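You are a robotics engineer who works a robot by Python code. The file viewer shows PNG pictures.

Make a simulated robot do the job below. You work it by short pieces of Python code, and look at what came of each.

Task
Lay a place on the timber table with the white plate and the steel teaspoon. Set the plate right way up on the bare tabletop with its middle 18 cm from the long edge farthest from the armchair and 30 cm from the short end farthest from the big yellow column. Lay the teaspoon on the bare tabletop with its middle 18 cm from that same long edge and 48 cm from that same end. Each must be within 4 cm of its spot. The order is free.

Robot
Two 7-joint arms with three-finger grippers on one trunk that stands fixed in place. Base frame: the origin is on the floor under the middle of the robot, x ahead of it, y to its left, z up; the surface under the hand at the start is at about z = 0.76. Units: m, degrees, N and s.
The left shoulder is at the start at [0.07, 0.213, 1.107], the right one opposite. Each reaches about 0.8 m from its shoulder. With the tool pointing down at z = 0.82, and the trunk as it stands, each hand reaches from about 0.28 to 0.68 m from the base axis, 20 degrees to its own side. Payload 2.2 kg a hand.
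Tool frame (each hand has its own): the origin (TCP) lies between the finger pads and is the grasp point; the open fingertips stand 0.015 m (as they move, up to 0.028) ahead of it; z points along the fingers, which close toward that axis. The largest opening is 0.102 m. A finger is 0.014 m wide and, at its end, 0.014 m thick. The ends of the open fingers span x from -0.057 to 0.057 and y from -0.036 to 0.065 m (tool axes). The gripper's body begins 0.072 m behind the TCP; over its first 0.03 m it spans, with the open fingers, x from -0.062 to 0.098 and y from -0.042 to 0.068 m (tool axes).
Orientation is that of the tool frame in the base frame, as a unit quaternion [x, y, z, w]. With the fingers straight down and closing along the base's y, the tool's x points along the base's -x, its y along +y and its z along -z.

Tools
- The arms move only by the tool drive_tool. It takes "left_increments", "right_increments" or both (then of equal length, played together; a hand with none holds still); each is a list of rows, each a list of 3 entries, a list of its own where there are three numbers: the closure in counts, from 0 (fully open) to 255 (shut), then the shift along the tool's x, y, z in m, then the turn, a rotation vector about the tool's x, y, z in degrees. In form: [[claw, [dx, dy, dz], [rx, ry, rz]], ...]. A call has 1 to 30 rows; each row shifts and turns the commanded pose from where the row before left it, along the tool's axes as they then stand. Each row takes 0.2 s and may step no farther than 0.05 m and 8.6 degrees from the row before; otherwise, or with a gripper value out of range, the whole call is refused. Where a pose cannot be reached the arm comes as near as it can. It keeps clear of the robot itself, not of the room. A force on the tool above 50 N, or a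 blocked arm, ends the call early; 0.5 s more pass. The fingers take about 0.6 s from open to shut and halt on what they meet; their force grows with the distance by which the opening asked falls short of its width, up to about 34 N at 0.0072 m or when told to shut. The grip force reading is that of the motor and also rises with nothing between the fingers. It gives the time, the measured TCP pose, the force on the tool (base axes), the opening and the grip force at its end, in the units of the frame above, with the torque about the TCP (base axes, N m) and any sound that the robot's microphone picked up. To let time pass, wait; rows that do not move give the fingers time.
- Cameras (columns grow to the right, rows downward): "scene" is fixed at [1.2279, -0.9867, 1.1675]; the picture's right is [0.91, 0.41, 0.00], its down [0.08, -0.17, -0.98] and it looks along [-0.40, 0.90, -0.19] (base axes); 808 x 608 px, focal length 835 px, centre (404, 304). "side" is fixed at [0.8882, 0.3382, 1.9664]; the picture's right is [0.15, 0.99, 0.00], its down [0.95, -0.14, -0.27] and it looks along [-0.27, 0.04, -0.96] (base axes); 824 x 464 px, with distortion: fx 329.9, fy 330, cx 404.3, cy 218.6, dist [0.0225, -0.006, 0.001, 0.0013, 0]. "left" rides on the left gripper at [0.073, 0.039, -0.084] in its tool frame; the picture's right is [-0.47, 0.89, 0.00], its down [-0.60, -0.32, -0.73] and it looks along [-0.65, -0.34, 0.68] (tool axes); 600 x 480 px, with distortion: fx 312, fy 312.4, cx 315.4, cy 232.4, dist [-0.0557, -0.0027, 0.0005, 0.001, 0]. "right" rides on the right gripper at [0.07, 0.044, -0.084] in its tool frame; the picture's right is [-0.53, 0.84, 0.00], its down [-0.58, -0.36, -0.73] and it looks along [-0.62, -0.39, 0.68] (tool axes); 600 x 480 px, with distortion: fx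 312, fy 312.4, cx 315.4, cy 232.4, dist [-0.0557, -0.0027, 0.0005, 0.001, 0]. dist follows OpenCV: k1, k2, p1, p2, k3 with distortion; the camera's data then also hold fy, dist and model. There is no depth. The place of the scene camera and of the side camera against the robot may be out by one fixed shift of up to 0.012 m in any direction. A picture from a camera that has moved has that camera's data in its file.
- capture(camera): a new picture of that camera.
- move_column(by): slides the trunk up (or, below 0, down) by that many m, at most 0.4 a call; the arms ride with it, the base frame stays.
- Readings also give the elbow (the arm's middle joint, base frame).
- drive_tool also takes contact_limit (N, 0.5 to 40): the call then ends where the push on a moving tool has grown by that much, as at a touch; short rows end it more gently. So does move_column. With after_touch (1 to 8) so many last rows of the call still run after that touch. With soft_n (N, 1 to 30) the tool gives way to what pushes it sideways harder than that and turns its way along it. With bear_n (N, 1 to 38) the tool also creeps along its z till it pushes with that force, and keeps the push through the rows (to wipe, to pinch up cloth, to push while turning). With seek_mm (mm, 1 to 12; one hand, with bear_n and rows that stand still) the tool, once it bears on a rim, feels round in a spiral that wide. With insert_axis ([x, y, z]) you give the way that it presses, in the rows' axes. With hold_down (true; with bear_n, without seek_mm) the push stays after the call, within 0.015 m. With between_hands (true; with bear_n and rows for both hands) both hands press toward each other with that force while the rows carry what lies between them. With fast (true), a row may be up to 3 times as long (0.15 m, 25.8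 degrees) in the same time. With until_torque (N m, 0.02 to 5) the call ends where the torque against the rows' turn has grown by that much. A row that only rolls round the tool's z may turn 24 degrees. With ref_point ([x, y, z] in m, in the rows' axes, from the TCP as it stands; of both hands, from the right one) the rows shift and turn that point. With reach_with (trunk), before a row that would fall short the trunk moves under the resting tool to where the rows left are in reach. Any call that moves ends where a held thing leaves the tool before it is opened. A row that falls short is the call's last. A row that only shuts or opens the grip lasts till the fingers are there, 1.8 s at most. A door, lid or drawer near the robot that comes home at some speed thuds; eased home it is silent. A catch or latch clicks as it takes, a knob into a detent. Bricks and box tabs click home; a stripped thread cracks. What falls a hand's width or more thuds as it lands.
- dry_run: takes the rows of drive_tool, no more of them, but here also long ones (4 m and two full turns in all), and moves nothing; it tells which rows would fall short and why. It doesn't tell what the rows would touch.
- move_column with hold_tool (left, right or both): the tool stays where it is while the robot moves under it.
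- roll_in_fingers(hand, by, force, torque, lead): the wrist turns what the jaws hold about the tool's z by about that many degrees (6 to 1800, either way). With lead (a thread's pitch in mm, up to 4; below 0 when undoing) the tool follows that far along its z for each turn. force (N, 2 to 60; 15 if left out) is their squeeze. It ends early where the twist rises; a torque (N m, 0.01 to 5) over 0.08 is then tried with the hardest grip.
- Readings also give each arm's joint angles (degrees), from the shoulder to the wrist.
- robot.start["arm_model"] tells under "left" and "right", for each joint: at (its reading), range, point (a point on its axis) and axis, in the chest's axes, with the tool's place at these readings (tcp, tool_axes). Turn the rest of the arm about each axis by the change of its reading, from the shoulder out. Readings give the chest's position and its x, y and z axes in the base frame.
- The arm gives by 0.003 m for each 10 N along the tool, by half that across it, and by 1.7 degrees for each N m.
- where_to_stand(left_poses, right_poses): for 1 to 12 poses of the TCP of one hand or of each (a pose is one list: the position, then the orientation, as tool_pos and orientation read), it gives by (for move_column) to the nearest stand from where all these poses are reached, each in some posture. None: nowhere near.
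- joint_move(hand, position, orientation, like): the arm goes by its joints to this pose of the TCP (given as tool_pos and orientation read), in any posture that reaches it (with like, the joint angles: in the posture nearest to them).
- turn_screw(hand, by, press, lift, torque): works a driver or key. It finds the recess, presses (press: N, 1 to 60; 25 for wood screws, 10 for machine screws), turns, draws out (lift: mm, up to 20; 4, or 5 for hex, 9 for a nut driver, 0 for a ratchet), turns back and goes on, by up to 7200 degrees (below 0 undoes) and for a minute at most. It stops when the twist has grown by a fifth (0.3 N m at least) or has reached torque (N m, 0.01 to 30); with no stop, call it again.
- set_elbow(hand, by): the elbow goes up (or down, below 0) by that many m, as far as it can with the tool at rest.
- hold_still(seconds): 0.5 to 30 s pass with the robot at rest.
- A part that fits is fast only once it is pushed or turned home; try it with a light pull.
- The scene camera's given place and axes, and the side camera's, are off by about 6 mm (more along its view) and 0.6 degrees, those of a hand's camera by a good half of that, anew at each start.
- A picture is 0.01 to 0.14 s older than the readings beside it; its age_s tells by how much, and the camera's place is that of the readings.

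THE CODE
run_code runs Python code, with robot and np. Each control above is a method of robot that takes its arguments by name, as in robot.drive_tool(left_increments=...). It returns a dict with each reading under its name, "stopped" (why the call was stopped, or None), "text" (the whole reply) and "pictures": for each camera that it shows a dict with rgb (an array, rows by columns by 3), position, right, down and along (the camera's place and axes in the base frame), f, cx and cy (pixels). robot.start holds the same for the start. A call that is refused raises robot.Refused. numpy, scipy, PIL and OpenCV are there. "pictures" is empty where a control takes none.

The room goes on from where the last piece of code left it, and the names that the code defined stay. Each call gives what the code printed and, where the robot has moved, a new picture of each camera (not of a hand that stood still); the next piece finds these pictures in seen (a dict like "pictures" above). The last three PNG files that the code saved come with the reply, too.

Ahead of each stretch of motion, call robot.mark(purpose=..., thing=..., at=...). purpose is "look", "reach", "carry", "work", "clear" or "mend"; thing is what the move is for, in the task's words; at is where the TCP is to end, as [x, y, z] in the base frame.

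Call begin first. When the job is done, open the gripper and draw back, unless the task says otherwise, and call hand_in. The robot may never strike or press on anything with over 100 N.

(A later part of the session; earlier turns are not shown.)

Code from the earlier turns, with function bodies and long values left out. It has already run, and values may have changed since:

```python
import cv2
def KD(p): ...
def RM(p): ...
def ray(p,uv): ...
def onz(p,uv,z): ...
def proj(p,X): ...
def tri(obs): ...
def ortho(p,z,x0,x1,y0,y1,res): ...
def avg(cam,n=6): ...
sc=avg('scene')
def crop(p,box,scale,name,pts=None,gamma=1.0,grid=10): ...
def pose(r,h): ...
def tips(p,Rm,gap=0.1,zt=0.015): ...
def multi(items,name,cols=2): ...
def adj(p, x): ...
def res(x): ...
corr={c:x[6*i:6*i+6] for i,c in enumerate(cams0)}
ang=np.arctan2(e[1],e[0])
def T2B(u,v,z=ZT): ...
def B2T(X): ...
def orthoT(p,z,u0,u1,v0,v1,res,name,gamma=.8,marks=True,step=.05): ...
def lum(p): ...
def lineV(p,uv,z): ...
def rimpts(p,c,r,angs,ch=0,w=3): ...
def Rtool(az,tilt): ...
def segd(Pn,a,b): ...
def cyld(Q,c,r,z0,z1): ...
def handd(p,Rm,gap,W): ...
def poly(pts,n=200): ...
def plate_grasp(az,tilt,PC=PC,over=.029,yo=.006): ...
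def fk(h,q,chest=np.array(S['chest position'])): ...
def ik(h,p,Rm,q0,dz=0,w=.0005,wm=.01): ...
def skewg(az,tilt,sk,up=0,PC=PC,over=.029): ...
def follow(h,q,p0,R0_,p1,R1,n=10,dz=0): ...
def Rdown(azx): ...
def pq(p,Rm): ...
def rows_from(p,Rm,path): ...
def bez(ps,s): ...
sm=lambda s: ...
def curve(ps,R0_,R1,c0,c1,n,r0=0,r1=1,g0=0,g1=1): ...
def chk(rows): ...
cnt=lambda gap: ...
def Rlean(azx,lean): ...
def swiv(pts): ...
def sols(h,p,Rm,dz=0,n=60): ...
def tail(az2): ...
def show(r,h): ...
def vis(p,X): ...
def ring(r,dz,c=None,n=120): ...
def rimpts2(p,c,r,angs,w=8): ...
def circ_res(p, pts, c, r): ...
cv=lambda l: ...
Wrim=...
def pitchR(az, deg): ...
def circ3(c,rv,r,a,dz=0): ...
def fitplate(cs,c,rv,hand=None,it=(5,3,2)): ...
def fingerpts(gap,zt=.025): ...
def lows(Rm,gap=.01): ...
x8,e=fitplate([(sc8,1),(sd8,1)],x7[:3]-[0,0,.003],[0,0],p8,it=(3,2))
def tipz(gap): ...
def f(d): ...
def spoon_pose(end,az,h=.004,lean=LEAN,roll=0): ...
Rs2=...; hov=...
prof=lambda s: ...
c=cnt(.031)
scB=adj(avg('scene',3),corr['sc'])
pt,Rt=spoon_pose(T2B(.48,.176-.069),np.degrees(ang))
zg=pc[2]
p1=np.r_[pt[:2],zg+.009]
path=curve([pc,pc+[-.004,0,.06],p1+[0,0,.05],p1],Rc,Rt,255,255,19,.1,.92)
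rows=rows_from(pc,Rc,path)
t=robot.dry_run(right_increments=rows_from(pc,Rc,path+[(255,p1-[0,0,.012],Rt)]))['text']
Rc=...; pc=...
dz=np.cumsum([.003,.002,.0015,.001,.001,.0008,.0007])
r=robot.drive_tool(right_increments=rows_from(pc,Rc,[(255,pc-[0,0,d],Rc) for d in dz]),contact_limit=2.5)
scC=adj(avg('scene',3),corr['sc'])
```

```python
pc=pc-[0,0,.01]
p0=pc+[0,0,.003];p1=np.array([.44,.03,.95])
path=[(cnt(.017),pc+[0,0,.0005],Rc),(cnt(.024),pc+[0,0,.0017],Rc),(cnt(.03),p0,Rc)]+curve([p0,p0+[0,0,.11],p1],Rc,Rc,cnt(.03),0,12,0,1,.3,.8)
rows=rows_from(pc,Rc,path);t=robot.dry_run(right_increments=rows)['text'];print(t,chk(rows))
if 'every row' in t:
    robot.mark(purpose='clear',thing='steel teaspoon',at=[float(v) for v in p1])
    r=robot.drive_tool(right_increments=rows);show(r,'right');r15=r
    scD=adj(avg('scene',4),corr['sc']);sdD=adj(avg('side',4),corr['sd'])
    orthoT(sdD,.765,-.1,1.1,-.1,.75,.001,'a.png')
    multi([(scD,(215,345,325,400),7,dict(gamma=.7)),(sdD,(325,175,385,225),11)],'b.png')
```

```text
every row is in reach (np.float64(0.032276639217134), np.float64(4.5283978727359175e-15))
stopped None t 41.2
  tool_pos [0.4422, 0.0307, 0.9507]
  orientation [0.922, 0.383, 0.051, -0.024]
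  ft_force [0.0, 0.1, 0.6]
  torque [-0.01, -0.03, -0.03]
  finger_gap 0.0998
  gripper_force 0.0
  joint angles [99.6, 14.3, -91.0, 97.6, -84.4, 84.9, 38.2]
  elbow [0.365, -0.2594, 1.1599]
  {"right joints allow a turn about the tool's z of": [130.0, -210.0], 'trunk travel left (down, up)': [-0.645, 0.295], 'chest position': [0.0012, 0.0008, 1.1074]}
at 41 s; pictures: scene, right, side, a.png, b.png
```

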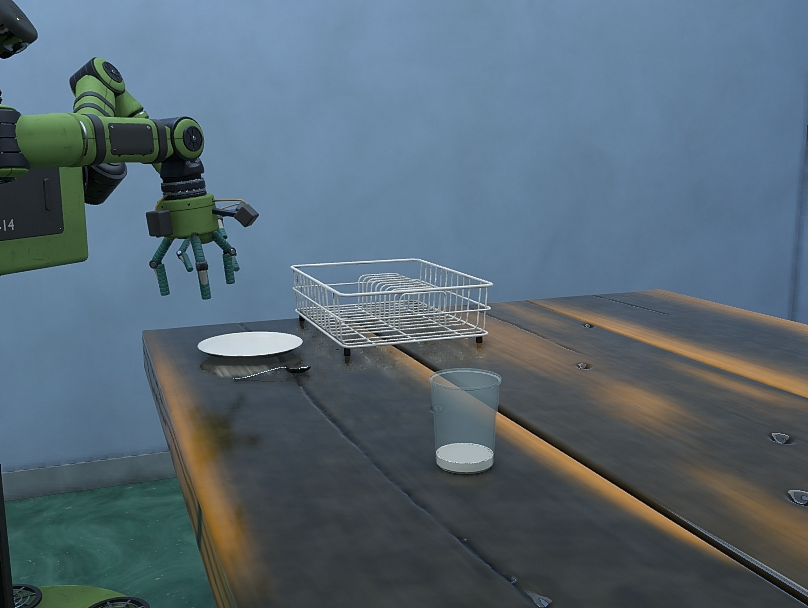

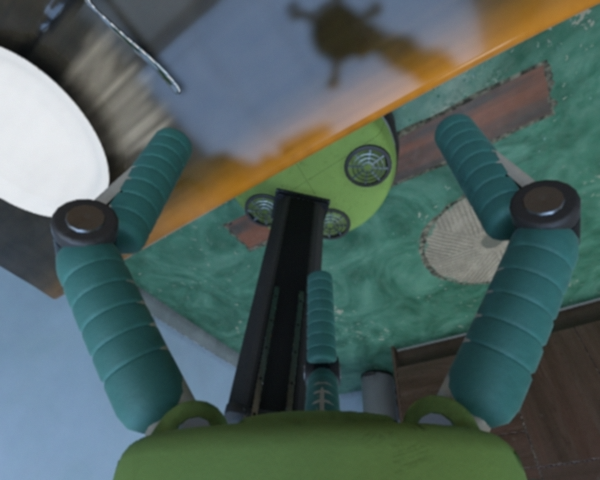

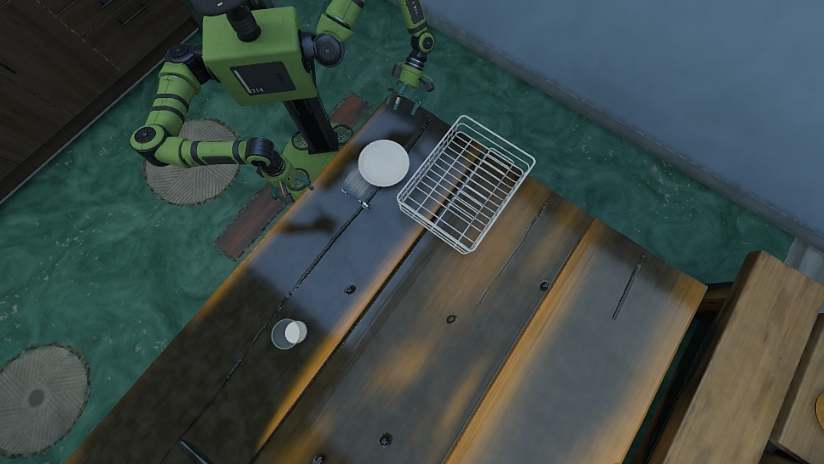

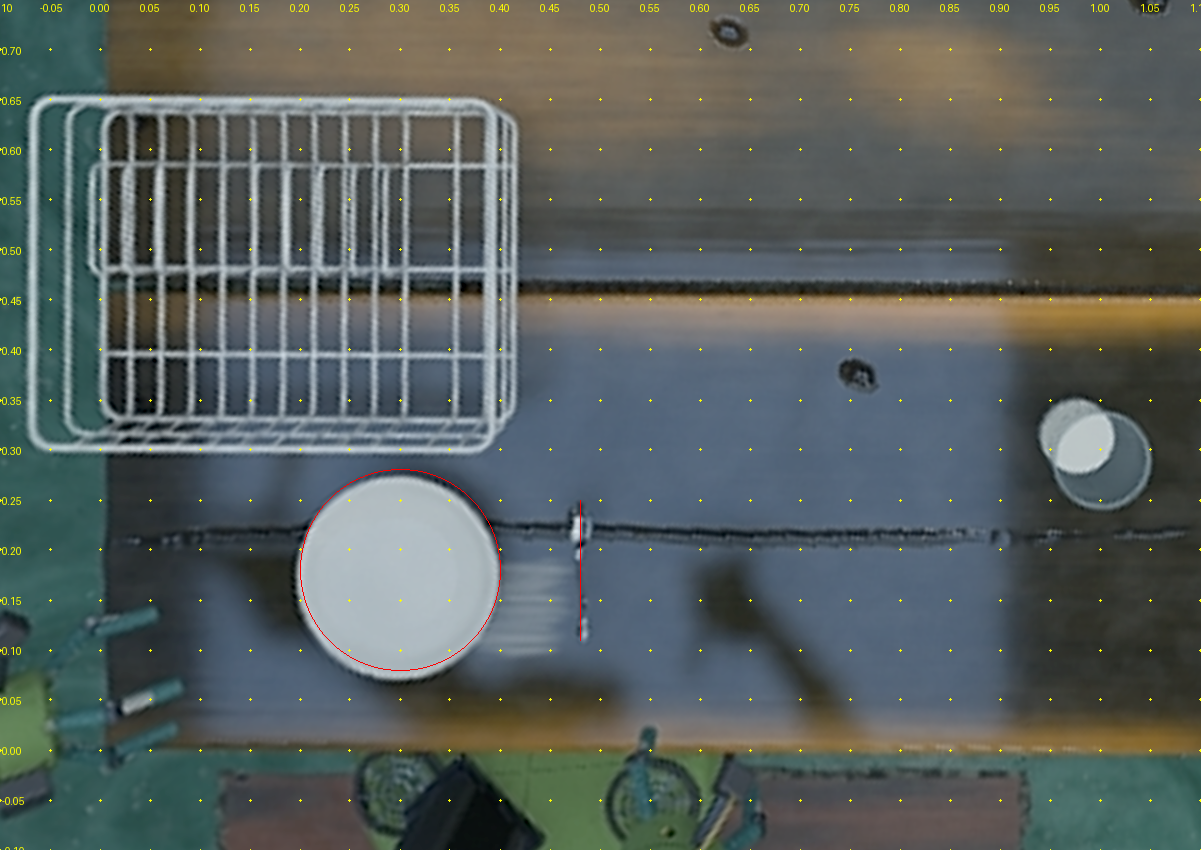

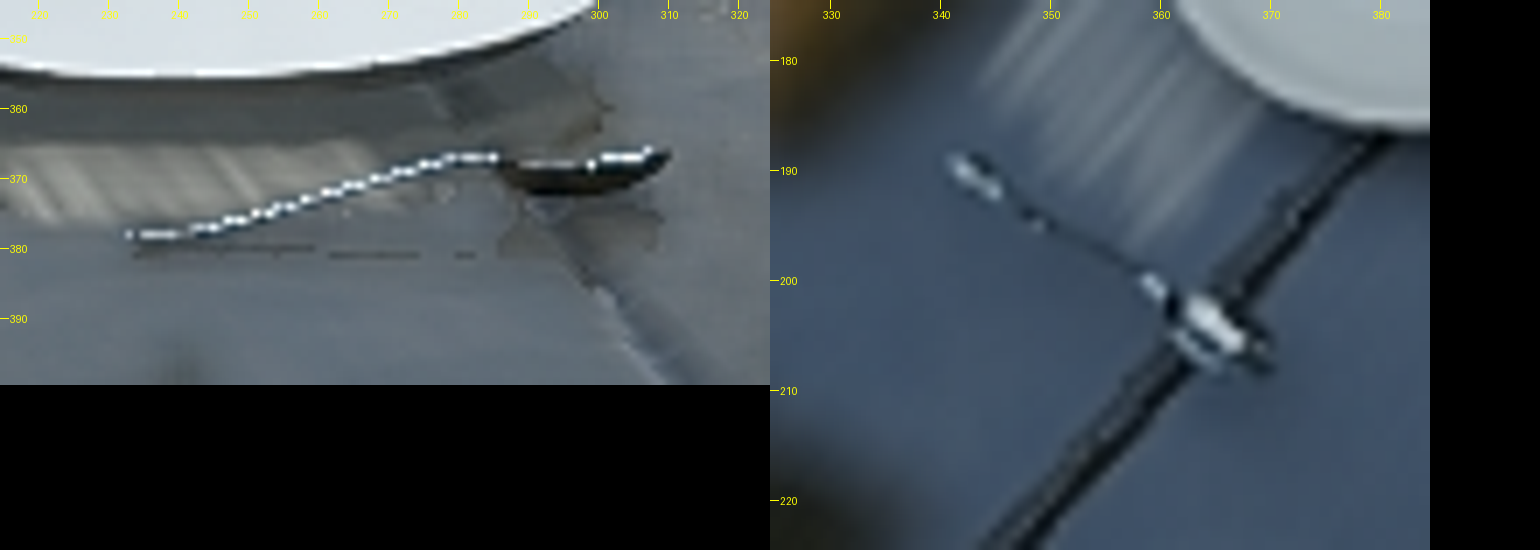

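```python
robot.hold_still(seconds=1.5)
scE=adj(avg('scene',3),corr['sc']);sdE=adj(avg('side',3),corr['sd'])
def shift(a,b,box):
    f=lambda p,m:lum(p)[box[1]-m:box[3]+m,box[0]-m:box[2]+m].astype(np.float32)
    m=cv2.matchTemplate(f(b,6),f(a,0),cv2.TM_CCOEFF_NORMED);_,v,_,l=cv2.minMaxLoc(m);return (l[0]-6,l[1]-6,round(v,2))
print('spoon',shift(scD,scE,(228,360,315,385)),'rack',shift(sc,scE,(330,320,490,360)),'glass',shift(sc,scE,(425,365,505,478)))
a_=tri([(scE,(232.3,378)),(sdE,(340.8,188.7))])[0];b_=tri([(scE,(310,366.7)),(sdE,(370,208))])[0]
print('spoon middle',B2T((a_+b_)/2))
x,e=fitplate([(scE,1),(sdE,1)],x8[:3],[0,0],None,it=(3,2));print('plate',B2T(x[:3]),np.degrees(x[3:]))
```

```text
spoon (0, 0, 1.0) rack (0, 0, 0.98) glass (0, 0, 1.0)
spoon middle [0.4809 0.1789 0.7656]
plate [0.3027 0.1778 0.7796] [0.3111 0.4071]
at 43 s; pictures: scene, side
```

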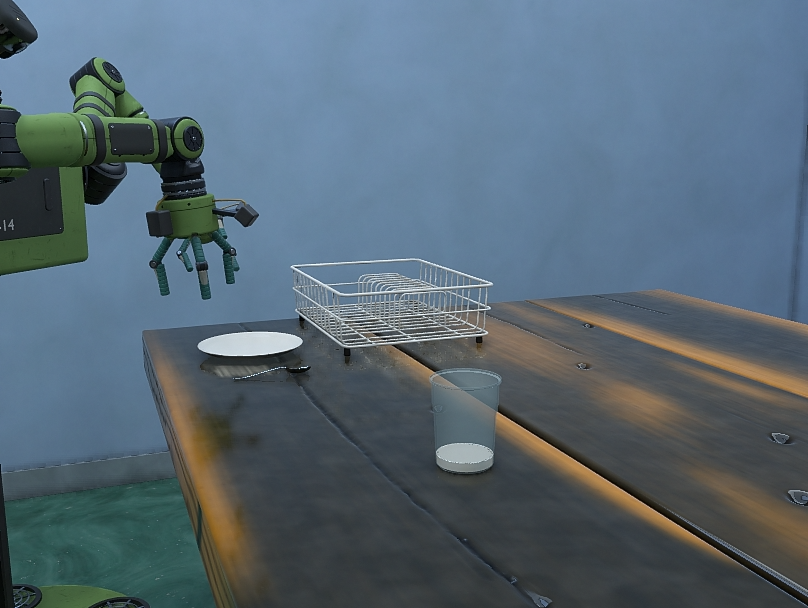

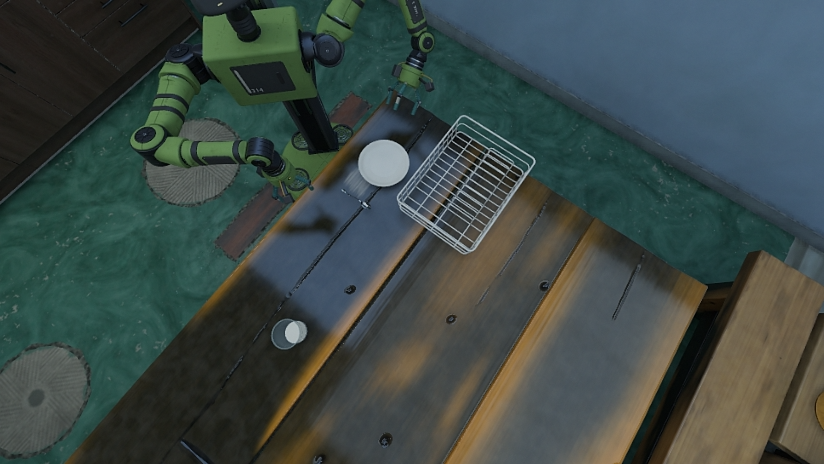

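Request:
hand_in()

```text
Handed in.
```

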